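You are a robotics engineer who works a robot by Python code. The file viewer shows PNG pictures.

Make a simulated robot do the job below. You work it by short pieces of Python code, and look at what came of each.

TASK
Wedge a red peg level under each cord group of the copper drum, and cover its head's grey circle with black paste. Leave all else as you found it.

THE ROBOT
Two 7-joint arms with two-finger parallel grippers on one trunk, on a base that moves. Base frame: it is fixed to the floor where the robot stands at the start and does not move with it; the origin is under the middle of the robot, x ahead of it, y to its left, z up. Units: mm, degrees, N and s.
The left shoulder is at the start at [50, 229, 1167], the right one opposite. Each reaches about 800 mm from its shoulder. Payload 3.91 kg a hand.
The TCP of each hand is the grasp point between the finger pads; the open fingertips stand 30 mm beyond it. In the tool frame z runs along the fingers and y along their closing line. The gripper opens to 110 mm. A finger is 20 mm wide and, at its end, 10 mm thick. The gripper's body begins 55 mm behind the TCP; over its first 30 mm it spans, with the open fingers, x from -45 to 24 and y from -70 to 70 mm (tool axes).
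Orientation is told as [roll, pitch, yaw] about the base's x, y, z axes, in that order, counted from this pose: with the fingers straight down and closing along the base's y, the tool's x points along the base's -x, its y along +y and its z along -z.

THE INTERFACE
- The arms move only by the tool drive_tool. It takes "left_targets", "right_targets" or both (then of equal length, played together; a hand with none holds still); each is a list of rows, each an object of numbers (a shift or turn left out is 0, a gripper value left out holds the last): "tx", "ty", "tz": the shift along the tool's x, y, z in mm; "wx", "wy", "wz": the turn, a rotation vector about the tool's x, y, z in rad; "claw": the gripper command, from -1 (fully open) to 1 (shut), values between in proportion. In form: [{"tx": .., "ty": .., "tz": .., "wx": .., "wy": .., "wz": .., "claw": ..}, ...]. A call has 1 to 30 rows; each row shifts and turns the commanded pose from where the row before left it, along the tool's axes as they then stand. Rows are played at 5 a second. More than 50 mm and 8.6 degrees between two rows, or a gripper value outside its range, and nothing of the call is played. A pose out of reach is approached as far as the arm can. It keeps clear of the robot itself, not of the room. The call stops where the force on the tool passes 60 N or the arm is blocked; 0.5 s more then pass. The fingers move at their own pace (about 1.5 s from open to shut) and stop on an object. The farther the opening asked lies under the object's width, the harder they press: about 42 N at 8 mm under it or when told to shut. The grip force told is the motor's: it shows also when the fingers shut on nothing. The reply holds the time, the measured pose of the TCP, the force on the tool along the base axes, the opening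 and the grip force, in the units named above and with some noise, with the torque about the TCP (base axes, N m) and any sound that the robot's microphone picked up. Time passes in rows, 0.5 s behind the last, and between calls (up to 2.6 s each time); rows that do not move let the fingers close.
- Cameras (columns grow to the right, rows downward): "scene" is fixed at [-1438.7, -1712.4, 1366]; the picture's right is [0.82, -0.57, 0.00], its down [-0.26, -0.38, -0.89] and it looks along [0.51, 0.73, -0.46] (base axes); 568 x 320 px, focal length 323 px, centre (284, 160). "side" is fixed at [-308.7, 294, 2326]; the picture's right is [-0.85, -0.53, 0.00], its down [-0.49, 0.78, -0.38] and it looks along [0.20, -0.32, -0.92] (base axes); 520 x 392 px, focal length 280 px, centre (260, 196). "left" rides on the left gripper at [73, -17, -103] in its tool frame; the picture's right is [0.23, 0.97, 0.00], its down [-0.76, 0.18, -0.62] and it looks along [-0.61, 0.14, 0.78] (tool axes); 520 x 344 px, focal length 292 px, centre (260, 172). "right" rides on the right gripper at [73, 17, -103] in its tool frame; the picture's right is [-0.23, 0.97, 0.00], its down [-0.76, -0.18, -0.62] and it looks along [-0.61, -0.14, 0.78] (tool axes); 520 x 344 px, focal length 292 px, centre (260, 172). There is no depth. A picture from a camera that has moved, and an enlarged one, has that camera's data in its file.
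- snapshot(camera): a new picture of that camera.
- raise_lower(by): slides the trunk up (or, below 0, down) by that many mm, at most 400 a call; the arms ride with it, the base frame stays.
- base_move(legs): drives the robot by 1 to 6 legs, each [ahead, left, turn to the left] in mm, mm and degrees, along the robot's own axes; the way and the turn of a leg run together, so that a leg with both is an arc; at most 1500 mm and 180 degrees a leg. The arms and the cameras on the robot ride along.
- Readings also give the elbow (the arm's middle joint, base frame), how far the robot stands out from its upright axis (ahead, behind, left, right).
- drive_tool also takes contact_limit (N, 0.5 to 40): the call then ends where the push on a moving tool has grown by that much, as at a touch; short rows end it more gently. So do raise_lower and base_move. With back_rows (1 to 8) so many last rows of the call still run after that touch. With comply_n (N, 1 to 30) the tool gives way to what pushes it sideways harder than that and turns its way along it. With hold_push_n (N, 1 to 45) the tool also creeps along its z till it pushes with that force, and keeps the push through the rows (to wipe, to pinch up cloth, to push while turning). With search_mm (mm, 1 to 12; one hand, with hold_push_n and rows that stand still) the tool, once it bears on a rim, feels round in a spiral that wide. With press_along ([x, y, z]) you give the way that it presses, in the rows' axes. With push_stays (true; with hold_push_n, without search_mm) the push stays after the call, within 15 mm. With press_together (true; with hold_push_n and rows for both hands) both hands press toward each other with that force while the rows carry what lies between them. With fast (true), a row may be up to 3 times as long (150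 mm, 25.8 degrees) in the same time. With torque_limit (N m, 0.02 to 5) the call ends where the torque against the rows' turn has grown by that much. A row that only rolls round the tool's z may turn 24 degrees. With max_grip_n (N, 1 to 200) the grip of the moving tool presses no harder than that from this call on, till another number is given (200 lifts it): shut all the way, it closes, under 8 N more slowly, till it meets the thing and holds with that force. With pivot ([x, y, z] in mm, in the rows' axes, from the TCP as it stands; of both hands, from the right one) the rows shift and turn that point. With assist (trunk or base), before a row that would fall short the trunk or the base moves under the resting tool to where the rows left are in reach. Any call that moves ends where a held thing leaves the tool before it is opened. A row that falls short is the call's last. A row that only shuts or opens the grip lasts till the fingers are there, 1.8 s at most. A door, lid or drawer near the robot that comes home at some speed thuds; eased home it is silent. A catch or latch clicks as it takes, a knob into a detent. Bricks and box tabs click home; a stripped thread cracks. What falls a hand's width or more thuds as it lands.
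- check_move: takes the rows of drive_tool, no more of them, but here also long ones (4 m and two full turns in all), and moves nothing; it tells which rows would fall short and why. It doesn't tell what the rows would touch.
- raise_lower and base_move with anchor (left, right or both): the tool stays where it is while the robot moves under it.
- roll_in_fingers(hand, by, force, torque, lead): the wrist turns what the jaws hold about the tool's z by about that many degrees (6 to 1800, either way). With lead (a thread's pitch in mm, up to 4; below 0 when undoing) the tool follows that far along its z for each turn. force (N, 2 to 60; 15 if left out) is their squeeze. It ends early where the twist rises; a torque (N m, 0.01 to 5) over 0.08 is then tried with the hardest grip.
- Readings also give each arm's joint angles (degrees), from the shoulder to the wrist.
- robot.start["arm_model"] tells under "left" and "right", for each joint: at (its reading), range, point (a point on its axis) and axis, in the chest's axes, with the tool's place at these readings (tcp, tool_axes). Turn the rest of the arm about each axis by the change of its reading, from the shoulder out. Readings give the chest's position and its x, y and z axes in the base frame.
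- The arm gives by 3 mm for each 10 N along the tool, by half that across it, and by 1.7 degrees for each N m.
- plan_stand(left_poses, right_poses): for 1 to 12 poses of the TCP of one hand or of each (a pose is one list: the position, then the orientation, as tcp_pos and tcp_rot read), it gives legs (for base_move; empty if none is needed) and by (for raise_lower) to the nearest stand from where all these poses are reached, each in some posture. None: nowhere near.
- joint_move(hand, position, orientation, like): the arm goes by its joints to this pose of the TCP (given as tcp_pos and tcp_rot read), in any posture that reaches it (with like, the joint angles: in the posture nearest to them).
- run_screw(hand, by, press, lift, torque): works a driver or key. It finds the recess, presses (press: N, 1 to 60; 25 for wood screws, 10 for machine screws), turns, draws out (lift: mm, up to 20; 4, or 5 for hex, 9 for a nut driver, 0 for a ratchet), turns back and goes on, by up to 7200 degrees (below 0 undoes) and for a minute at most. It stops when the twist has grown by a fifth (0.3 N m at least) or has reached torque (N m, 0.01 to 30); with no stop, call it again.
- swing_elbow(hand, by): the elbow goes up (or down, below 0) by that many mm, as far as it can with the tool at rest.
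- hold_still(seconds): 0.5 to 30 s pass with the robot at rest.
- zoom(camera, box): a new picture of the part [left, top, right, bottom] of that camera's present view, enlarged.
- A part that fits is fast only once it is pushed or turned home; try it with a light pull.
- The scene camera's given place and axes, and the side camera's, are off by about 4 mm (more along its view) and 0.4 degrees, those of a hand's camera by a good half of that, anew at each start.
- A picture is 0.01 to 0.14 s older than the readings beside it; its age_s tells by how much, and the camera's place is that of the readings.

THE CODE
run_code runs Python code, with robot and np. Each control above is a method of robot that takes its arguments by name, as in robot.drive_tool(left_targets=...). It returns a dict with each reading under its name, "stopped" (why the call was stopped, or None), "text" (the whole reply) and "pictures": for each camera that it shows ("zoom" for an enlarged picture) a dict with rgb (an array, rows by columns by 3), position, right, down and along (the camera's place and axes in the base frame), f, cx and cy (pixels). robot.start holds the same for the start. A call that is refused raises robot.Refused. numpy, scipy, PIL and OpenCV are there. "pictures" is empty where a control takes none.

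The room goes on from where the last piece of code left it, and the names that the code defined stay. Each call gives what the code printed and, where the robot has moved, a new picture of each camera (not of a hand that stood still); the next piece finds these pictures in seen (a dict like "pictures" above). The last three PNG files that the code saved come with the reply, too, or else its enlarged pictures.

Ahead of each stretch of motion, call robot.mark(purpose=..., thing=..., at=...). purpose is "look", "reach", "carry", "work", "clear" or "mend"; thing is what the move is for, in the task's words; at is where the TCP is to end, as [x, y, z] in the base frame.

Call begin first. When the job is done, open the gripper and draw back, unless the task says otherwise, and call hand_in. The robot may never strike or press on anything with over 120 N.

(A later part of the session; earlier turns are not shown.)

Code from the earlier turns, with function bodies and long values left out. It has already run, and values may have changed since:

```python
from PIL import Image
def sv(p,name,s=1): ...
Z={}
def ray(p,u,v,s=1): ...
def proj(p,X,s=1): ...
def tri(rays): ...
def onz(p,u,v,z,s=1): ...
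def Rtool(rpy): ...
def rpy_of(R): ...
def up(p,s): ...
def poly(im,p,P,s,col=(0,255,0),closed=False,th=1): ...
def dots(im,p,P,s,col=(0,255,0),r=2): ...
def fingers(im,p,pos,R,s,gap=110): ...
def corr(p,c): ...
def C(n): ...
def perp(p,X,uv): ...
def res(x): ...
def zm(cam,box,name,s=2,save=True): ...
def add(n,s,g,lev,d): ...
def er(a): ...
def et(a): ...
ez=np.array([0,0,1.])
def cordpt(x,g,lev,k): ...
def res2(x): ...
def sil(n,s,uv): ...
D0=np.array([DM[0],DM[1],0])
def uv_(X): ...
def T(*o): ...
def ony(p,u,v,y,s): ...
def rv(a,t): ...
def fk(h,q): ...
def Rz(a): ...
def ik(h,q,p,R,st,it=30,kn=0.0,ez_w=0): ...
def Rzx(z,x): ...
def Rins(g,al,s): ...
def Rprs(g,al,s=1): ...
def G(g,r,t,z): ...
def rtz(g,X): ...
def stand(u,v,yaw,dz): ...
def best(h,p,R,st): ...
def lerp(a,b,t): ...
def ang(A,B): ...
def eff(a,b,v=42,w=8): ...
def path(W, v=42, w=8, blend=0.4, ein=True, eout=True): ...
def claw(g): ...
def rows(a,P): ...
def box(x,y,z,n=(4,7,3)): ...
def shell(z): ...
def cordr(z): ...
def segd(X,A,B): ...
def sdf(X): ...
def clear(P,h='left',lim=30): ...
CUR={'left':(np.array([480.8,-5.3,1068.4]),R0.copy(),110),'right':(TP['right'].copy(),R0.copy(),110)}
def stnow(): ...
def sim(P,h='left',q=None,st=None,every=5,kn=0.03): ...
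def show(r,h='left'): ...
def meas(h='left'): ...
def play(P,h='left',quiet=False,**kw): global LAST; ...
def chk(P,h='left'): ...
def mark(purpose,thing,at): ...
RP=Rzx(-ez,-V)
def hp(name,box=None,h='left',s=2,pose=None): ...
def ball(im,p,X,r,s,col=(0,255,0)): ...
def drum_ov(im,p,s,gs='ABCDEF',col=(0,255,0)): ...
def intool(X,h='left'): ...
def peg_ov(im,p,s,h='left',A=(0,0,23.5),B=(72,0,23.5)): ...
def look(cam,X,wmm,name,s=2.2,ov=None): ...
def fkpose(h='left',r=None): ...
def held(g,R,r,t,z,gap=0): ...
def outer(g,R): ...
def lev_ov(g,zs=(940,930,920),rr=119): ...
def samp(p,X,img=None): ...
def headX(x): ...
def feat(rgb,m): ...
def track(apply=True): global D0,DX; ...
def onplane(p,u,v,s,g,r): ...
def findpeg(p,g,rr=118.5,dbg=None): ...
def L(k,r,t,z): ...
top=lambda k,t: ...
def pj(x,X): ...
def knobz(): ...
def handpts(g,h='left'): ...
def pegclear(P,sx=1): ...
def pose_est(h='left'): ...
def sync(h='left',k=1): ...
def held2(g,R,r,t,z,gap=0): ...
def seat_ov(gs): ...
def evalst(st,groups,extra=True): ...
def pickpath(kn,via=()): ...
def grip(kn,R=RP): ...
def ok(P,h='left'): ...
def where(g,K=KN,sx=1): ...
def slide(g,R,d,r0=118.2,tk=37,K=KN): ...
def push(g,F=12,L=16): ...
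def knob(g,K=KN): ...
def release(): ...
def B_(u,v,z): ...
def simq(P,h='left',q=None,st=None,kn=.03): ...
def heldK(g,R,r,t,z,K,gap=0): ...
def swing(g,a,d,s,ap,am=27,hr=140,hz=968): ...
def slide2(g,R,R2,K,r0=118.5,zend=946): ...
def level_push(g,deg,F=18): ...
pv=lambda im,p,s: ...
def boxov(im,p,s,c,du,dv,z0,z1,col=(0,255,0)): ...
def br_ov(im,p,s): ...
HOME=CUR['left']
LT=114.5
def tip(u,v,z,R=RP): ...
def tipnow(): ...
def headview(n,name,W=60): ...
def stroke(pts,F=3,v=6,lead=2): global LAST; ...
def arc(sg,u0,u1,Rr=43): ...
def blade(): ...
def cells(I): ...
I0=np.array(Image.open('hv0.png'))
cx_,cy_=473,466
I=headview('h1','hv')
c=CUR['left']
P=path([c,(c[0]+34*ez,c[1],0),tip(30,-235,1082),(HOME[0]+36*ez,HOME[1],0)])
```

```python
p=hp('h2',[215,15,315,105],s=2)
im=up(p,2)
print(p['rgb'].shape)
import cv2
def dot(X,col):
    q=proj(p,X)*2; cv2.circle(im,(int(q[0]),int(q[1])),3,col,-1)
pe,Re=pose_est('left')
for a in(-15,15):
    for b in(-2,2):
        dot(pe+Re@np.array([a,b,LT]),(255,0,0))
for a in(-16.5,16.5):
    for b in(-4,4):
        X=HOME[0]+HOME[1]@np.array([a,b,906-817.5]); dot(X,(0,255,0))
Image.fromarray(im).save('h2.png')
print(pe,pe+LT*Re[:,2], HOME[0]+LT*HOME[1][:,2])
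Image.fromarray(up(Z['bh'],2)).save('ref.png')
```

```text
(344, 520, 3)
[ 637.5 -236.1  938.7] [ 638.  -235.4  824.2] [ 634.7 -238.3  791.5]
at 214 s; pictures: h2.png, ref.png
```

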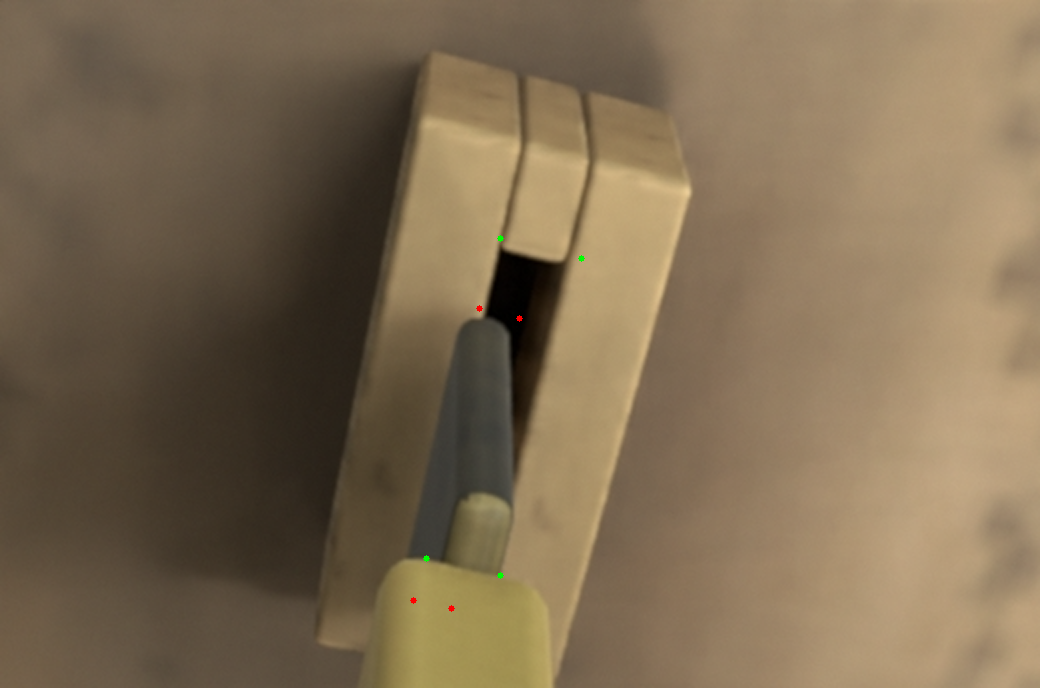

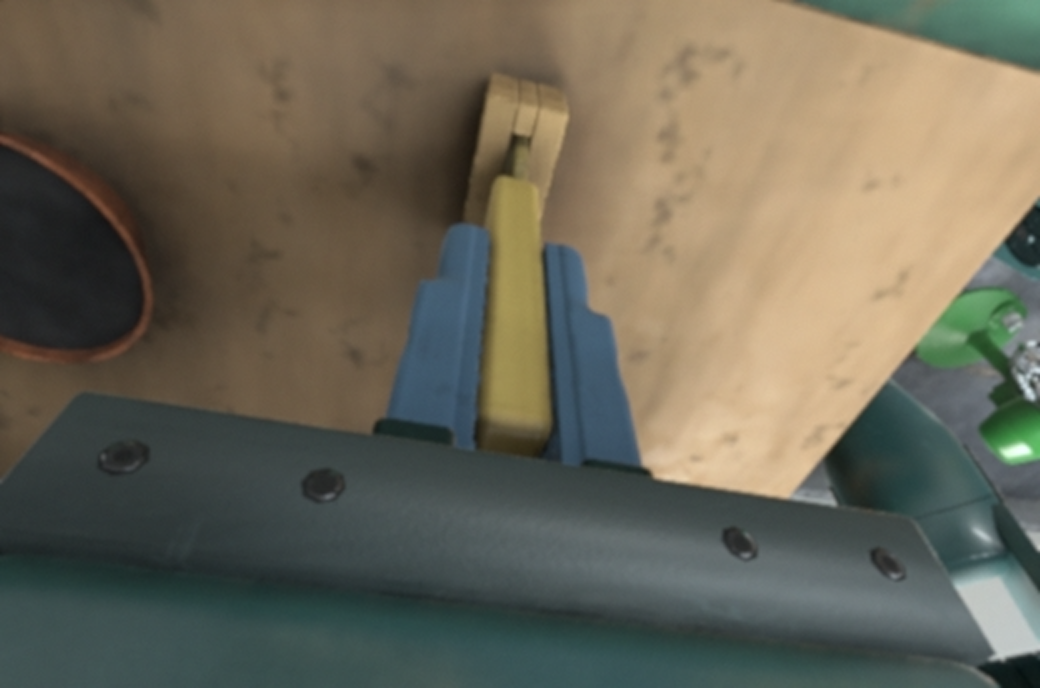

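```python
c=CUR['left']
T=HOME[0]+0.5*HOME[1][:,1]
P=[(T+30.5*ez+0.4*((c[0]-T)*np.array([1,1,0])),HOME[1],0),(T+29*ez,HOME[1],0),(T+27*ez,HOME[1],0),(T+24*ez,HOME[1],0)]+[(T+z*ez,HOME[1],0) for z in (20,15,10,6,3,1,0)]
r=play(P,contact_limit=3); sync()
print(CUR['left'][0]-HOME[0])
hp('h1'); look('scene',B_(34,-260,850),200,'sv')
```

```text
stop: None | t 216.2 pos [633.1, -238.1, 905.8] rot [-0.2, -0.1, 81.3] F [1.2, 0.3, 0.0] T [0.03, -0.11, 0.0] gap 13.3 41.9 q [62.4, 49.9, -81.9, 89.4, -107.9, 76.9, 0.8] elb [661.9, 50.2, 1171.7] chest [148.9, 26.3, 1267.6]
   ["left joints allow a turn about the tool's z of: [170.0, -170.0]", 'stops so far: 1']
   off [-0.9  0.2 -0.2] 0.2
[-1.1  0.  -0.1]
at 216 s; pictures: scene, left, side, h1.png, sv.png
```

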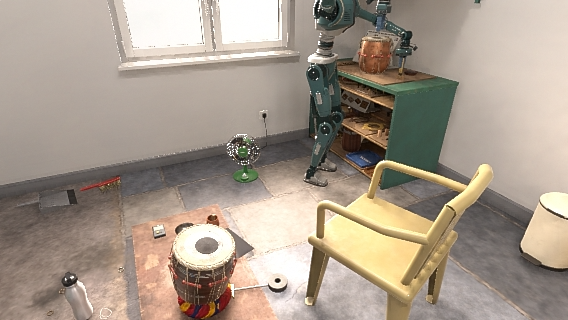

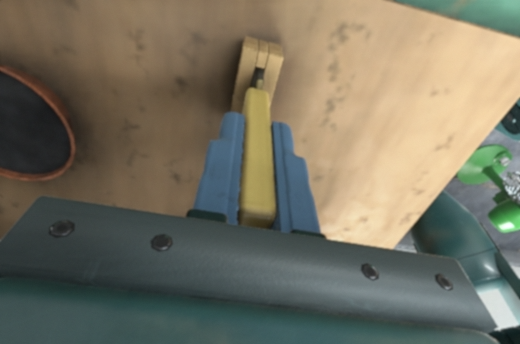

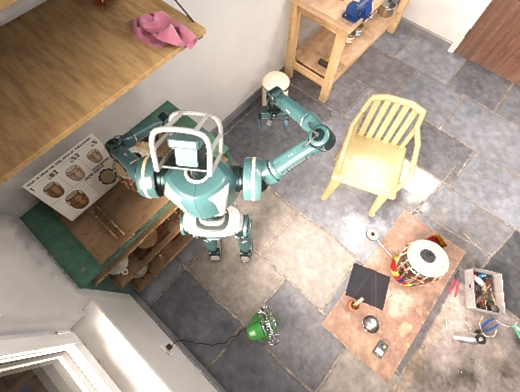

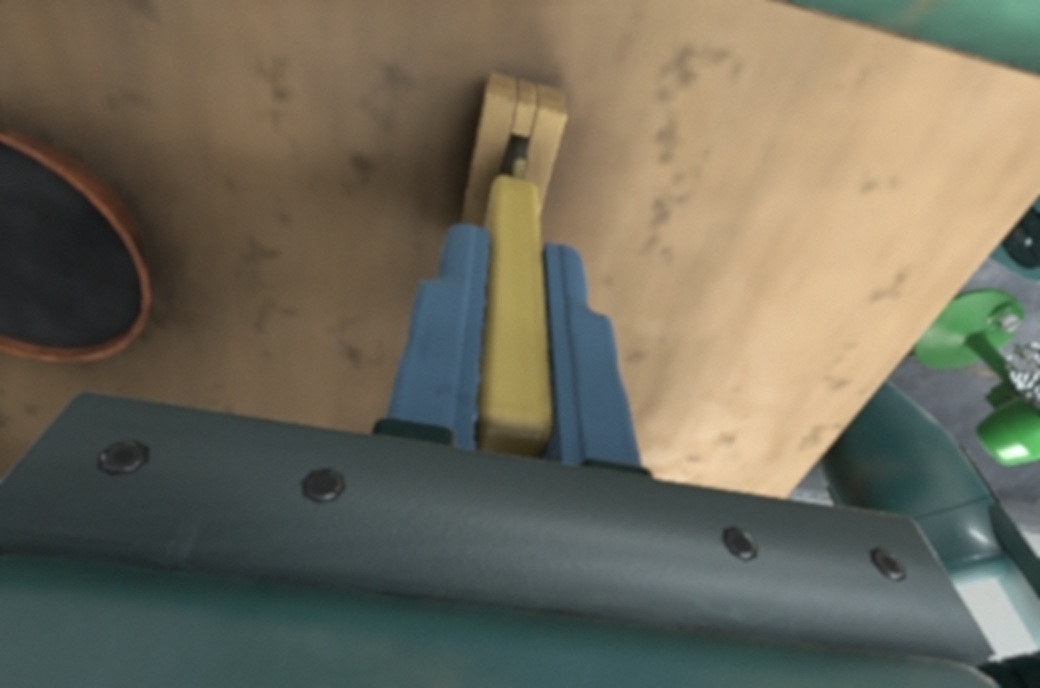

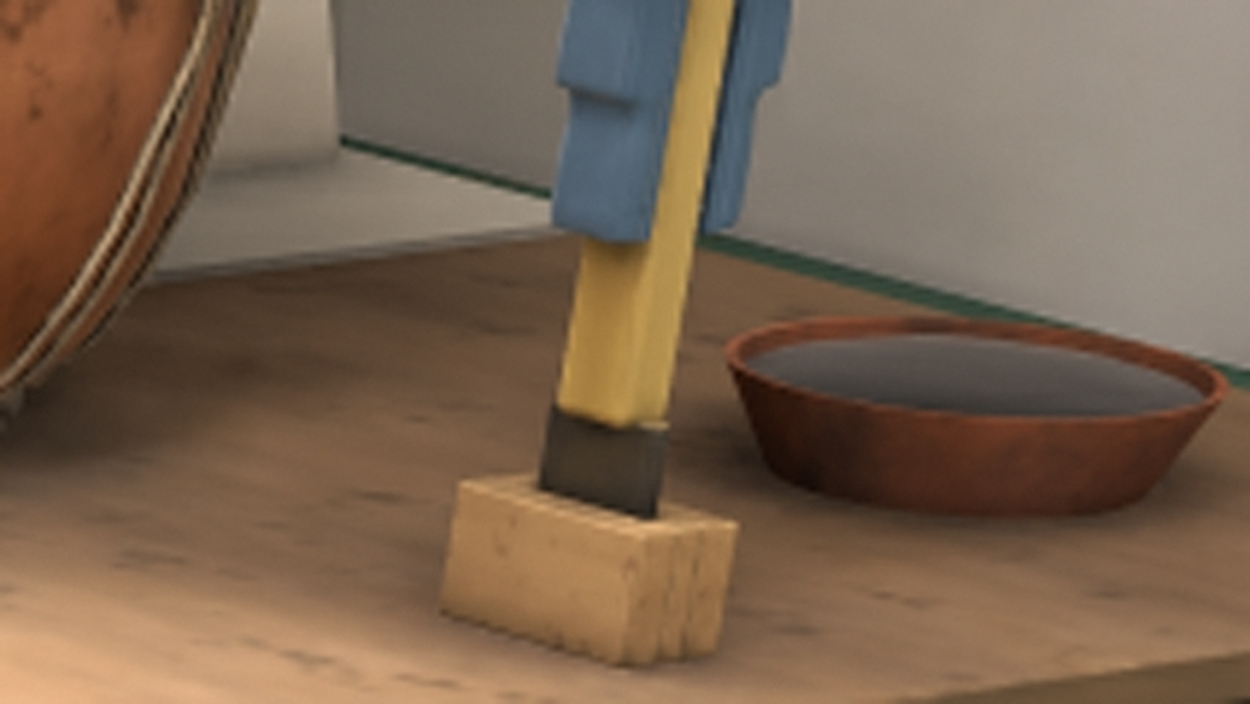

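```python
look('scene',B_(0,0,1051),170,'s1'); look('scene',B_(0,0,940),460,'s2'); look('side',B_(0,0,1051),330,'s3')
```

```text
at 216 s; pictures: s1.png, s2.png, s3.png
```

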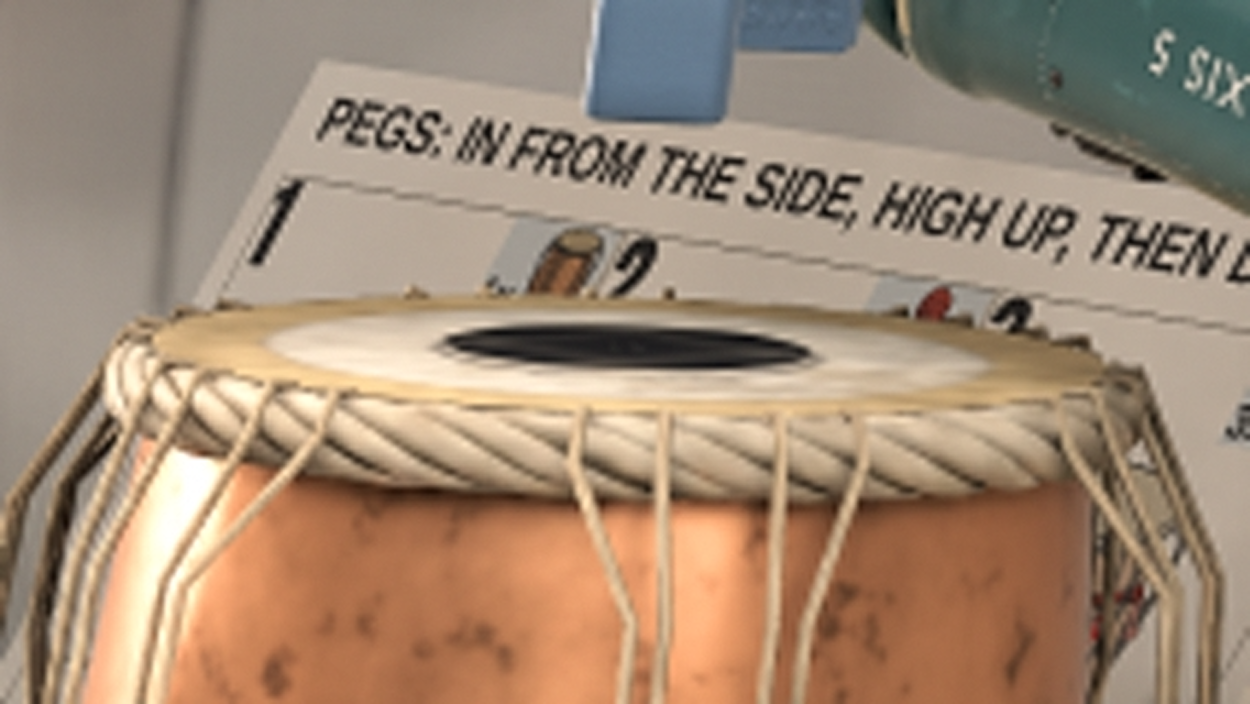

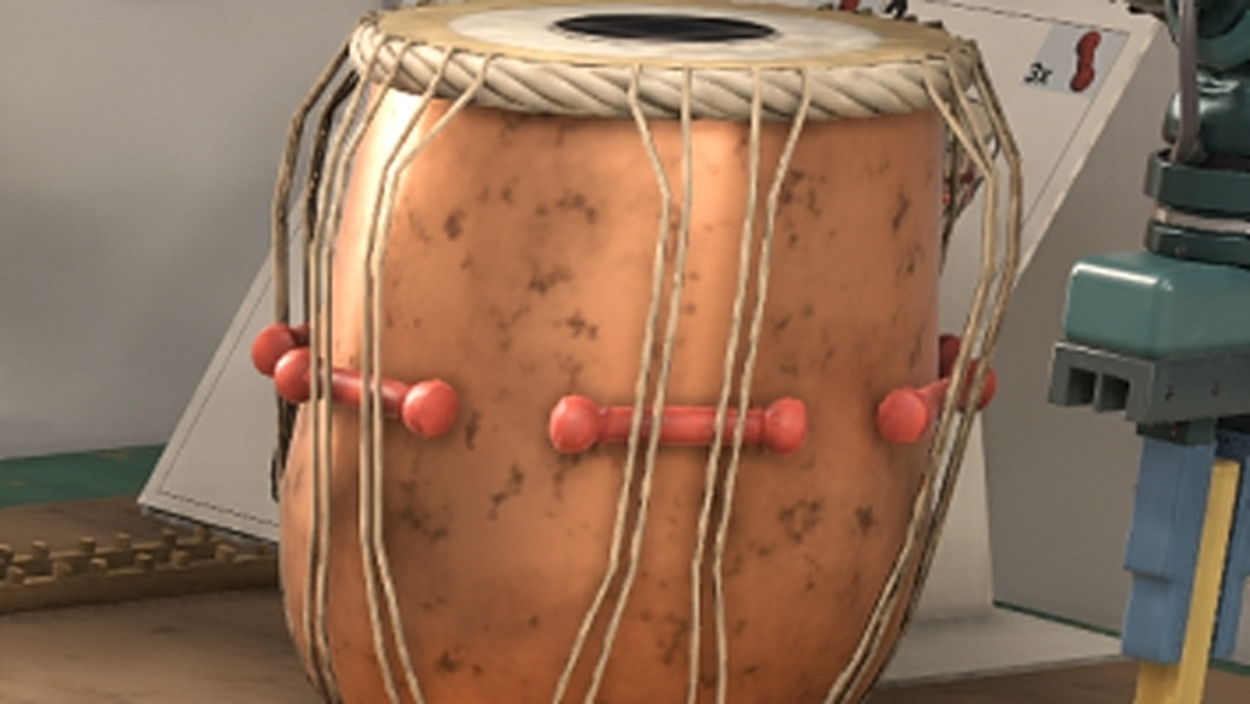

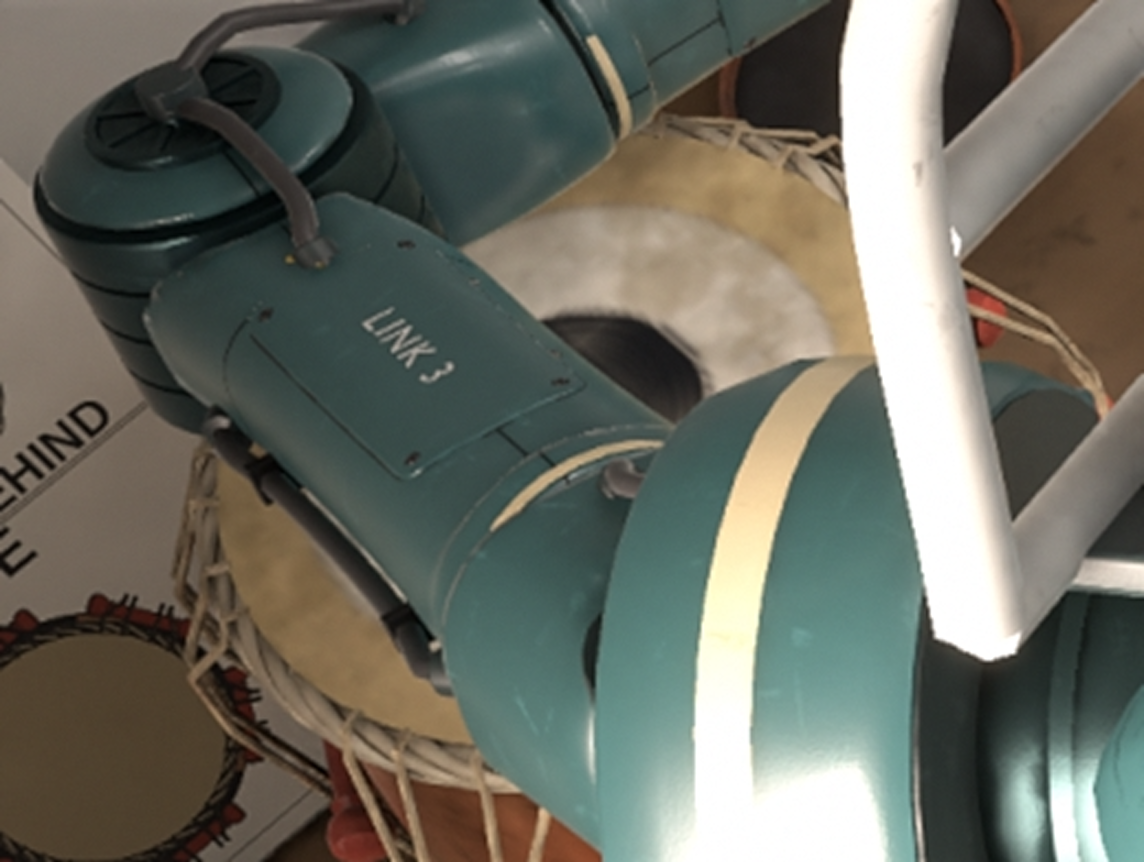

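```python
c=CUR['left']; R=c[1]
E=np.array([615.,-135,1230])
P0=[(c[0],R,45),(c[0],R,45),(c[0]+4*ez,R,50)]
P=P0+path([P0[-1],(c[0]+190*ez,R,110),(E,R,110)])
print(len(P),clear(P))
if ok(P):
    mark('clear','paste spreader',E)
    play(P); sync()
    hp('h1'); look('scene',B_(20,-150,920),620,'s2'); look('side',B_(0,0,1000),480,'s3')
```

```text
14 {('fing', 'brush'): (10.1, 1), ('body', 'brush'): (15.0, 1)}
every row is in reach
stop: None | t 219.9 pos [617.8, -133.8, 1229.3] rot [-0.3, -0.1, 81.0] F [-0.4, 0.8, -0.1] T [0.0, 0.02, -0.02] gap 107.5 0.1 q [100.4, 68.3, -72.7, 112.6, -75.6, 113.2, 7.9] elb [678.8, 136.8, 1297.3] chest [148.8, 26.4, 1267.2]
   ["left joints allow a turn about the tool's z of: [180.0, -160.0]", 'stops so far: 1']
   off [ 2.8  1.2 -0.7] 0.3
at 220 s; pictures: scene, left, side, h1.png, s2.png, s3.png
```

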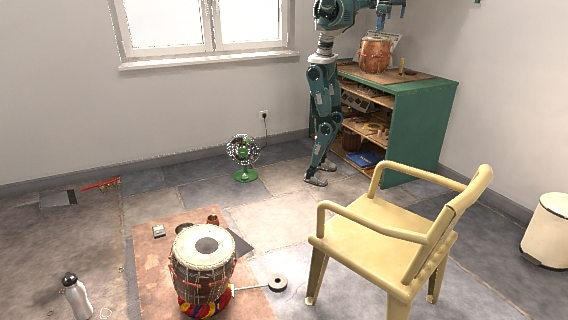

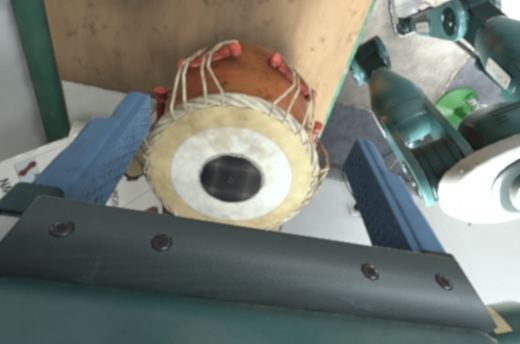

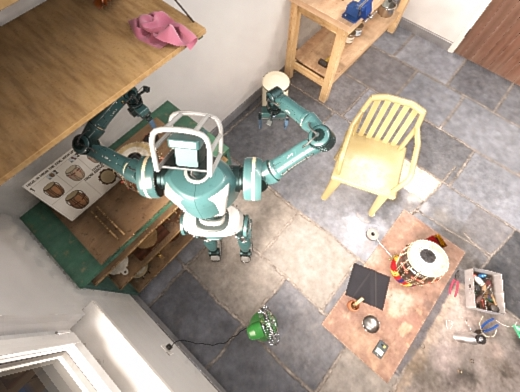

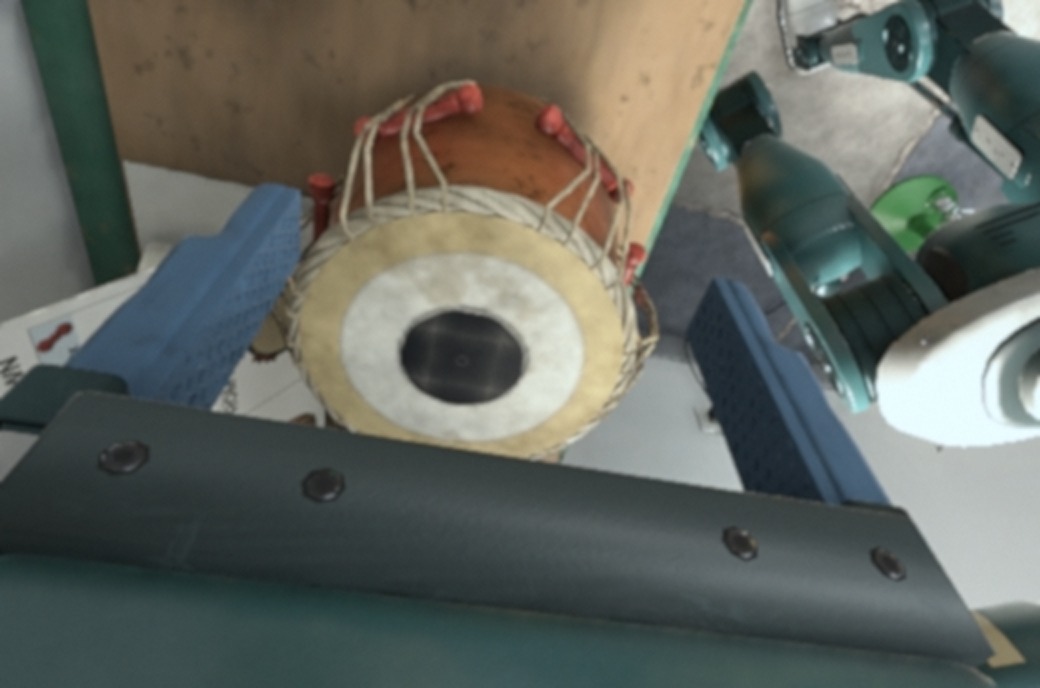

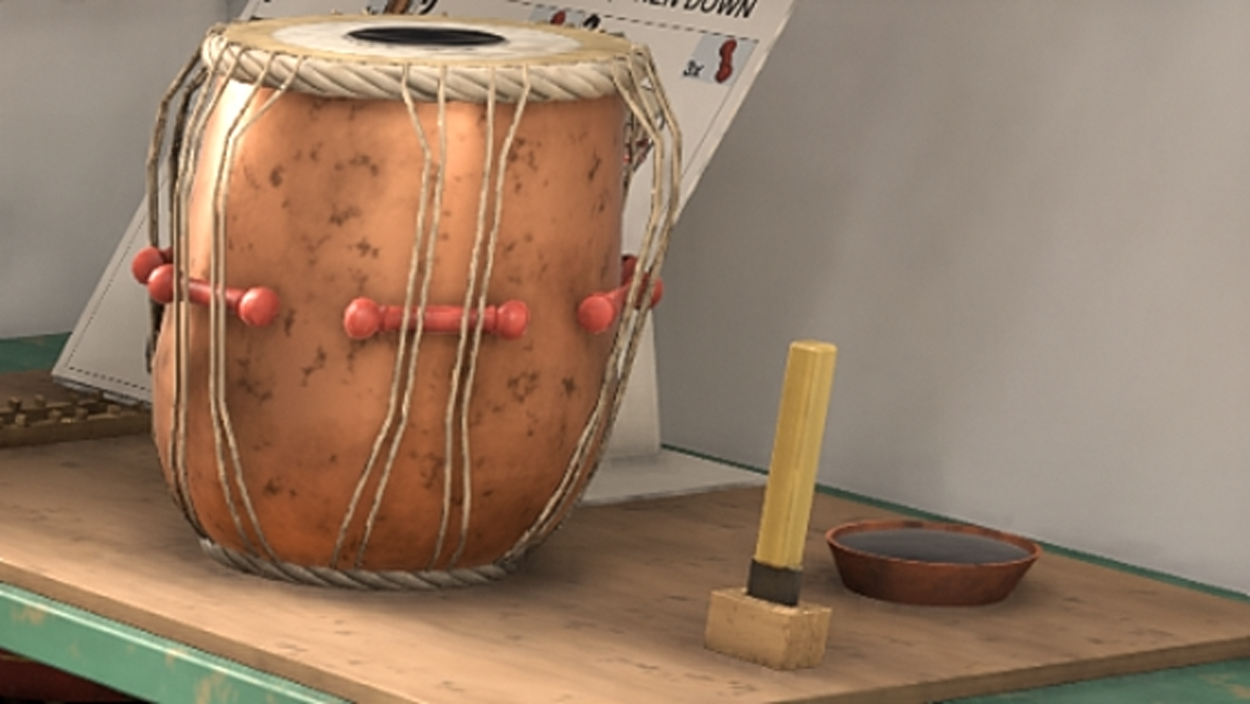

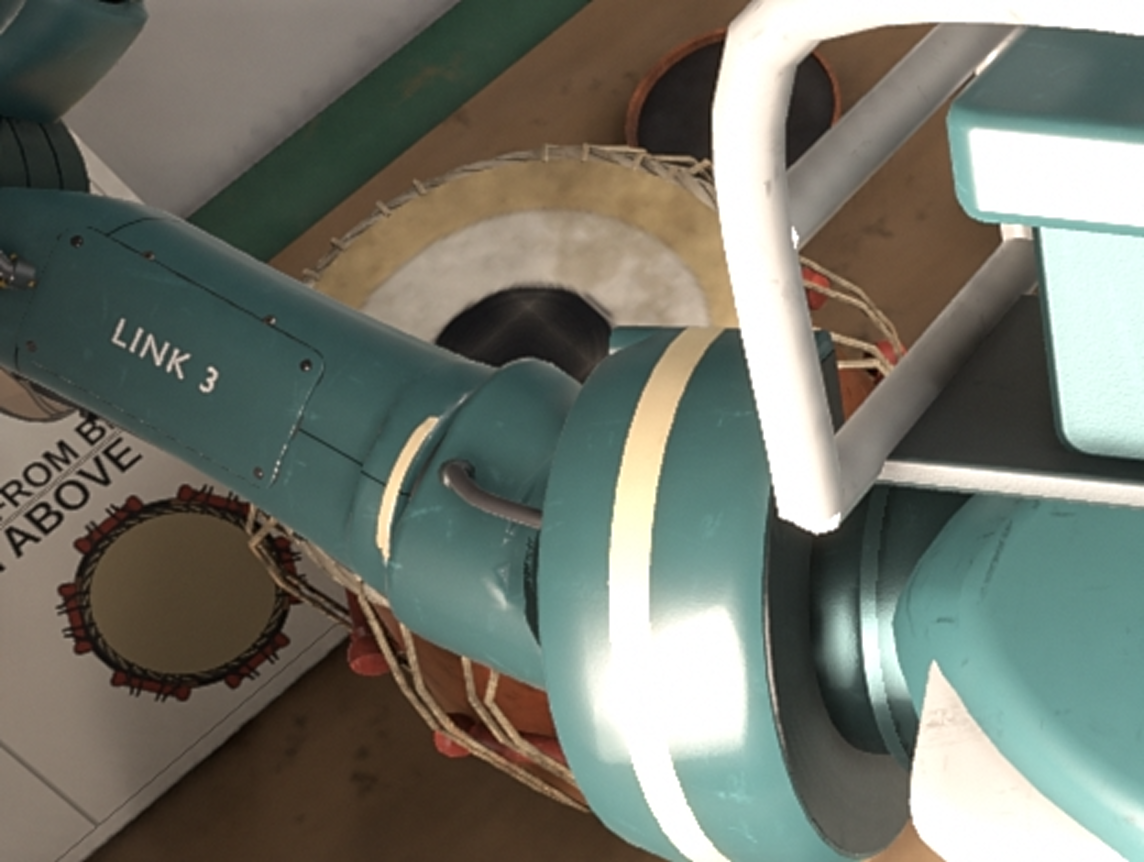

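```python
hp('h3',[172,138,292,218]); I=headview('h3','hv')
p=hp('h4',[130,20,350,166]); im=up(p,2); seat_ov('ABCDEF')(im,p,2); Image.fromarray(im).save('h4.png')
look('side',B_(0,0,950),520,'s3',ov=seat_ov('ABCDEF'))
g=I.mean(-1); dark=g<130; ys,xs=np.nonzero(dark); print('dark area mm2',dark.sum()/64,'equiv r',np.sqrt(dark.sum()/64/np.pi),'centre',(ys.mean()-480)/8,(xs.mean()-480)/8)
track(False)
```

```text
dark area mm2 5213.15625 equiv r 40.73572354329572 centre -3.960287523753003 1.405761639721618
drum dx,dy,dyaw [0.33, -0.33, 0.2] seen 0.35 corr 0.65
at 220 s; pictures: hv.png, h4.png, s3.png
```

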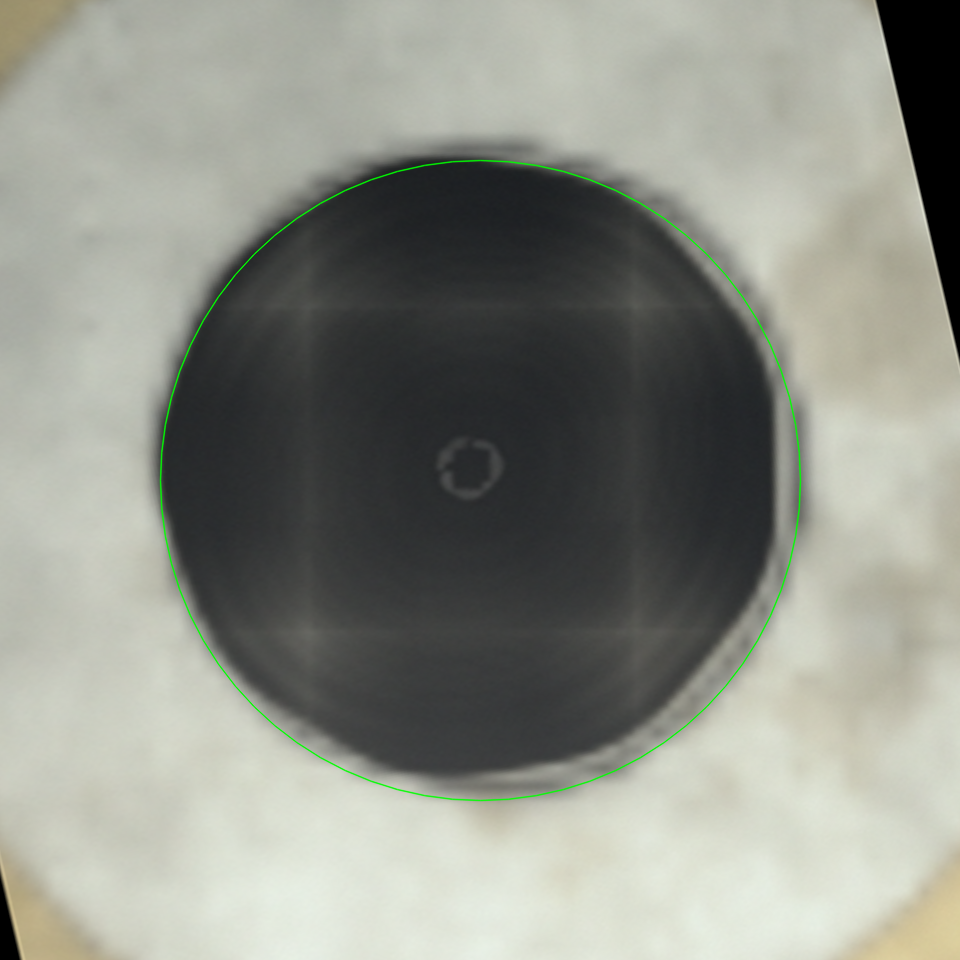

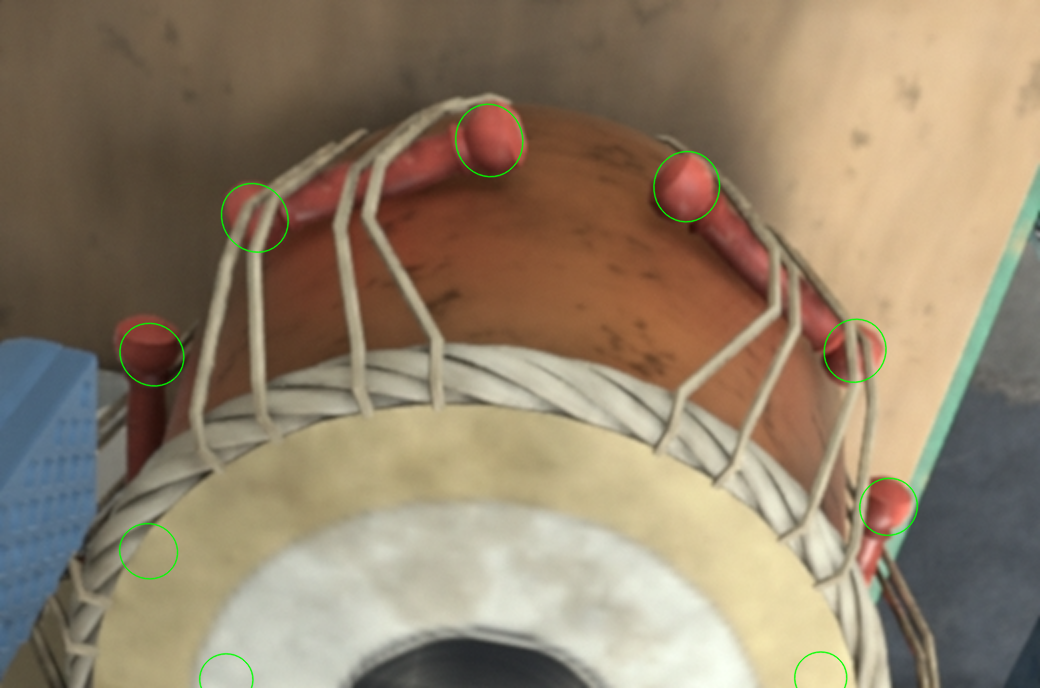

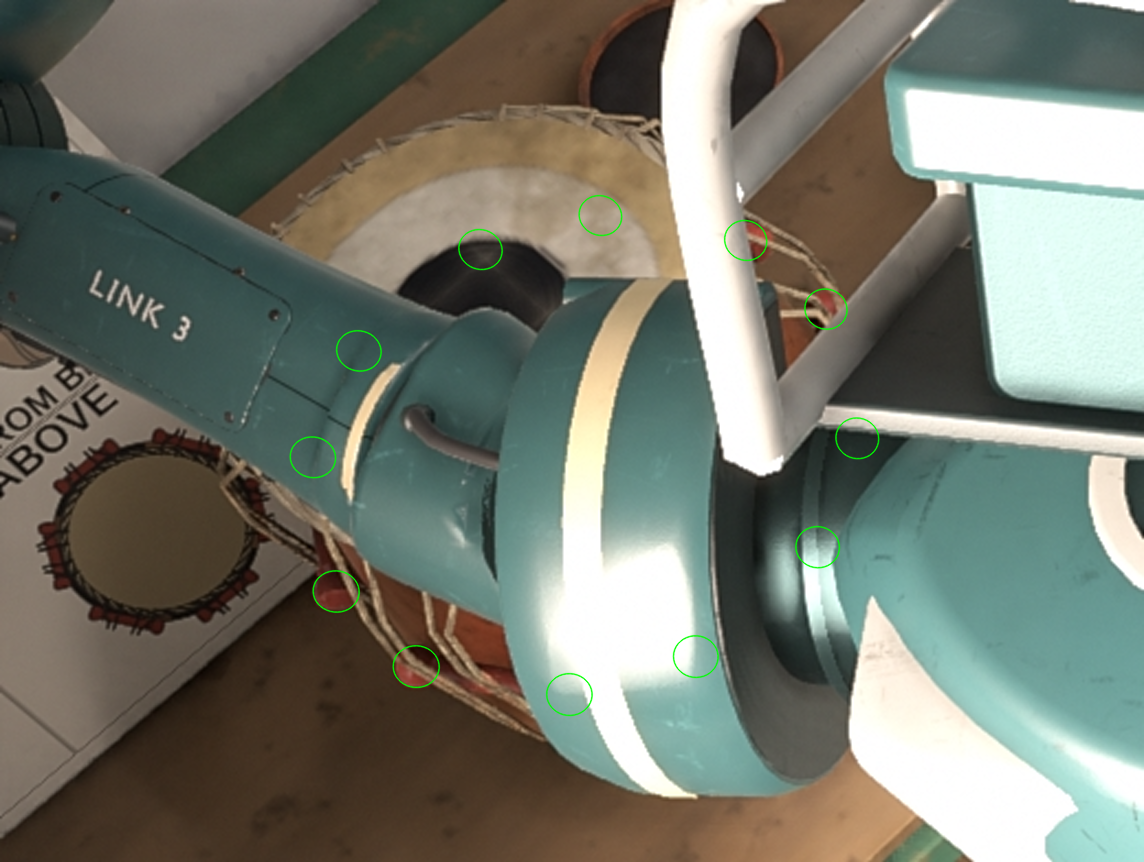

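Request:
hand_in()

```text
Handed in.
```

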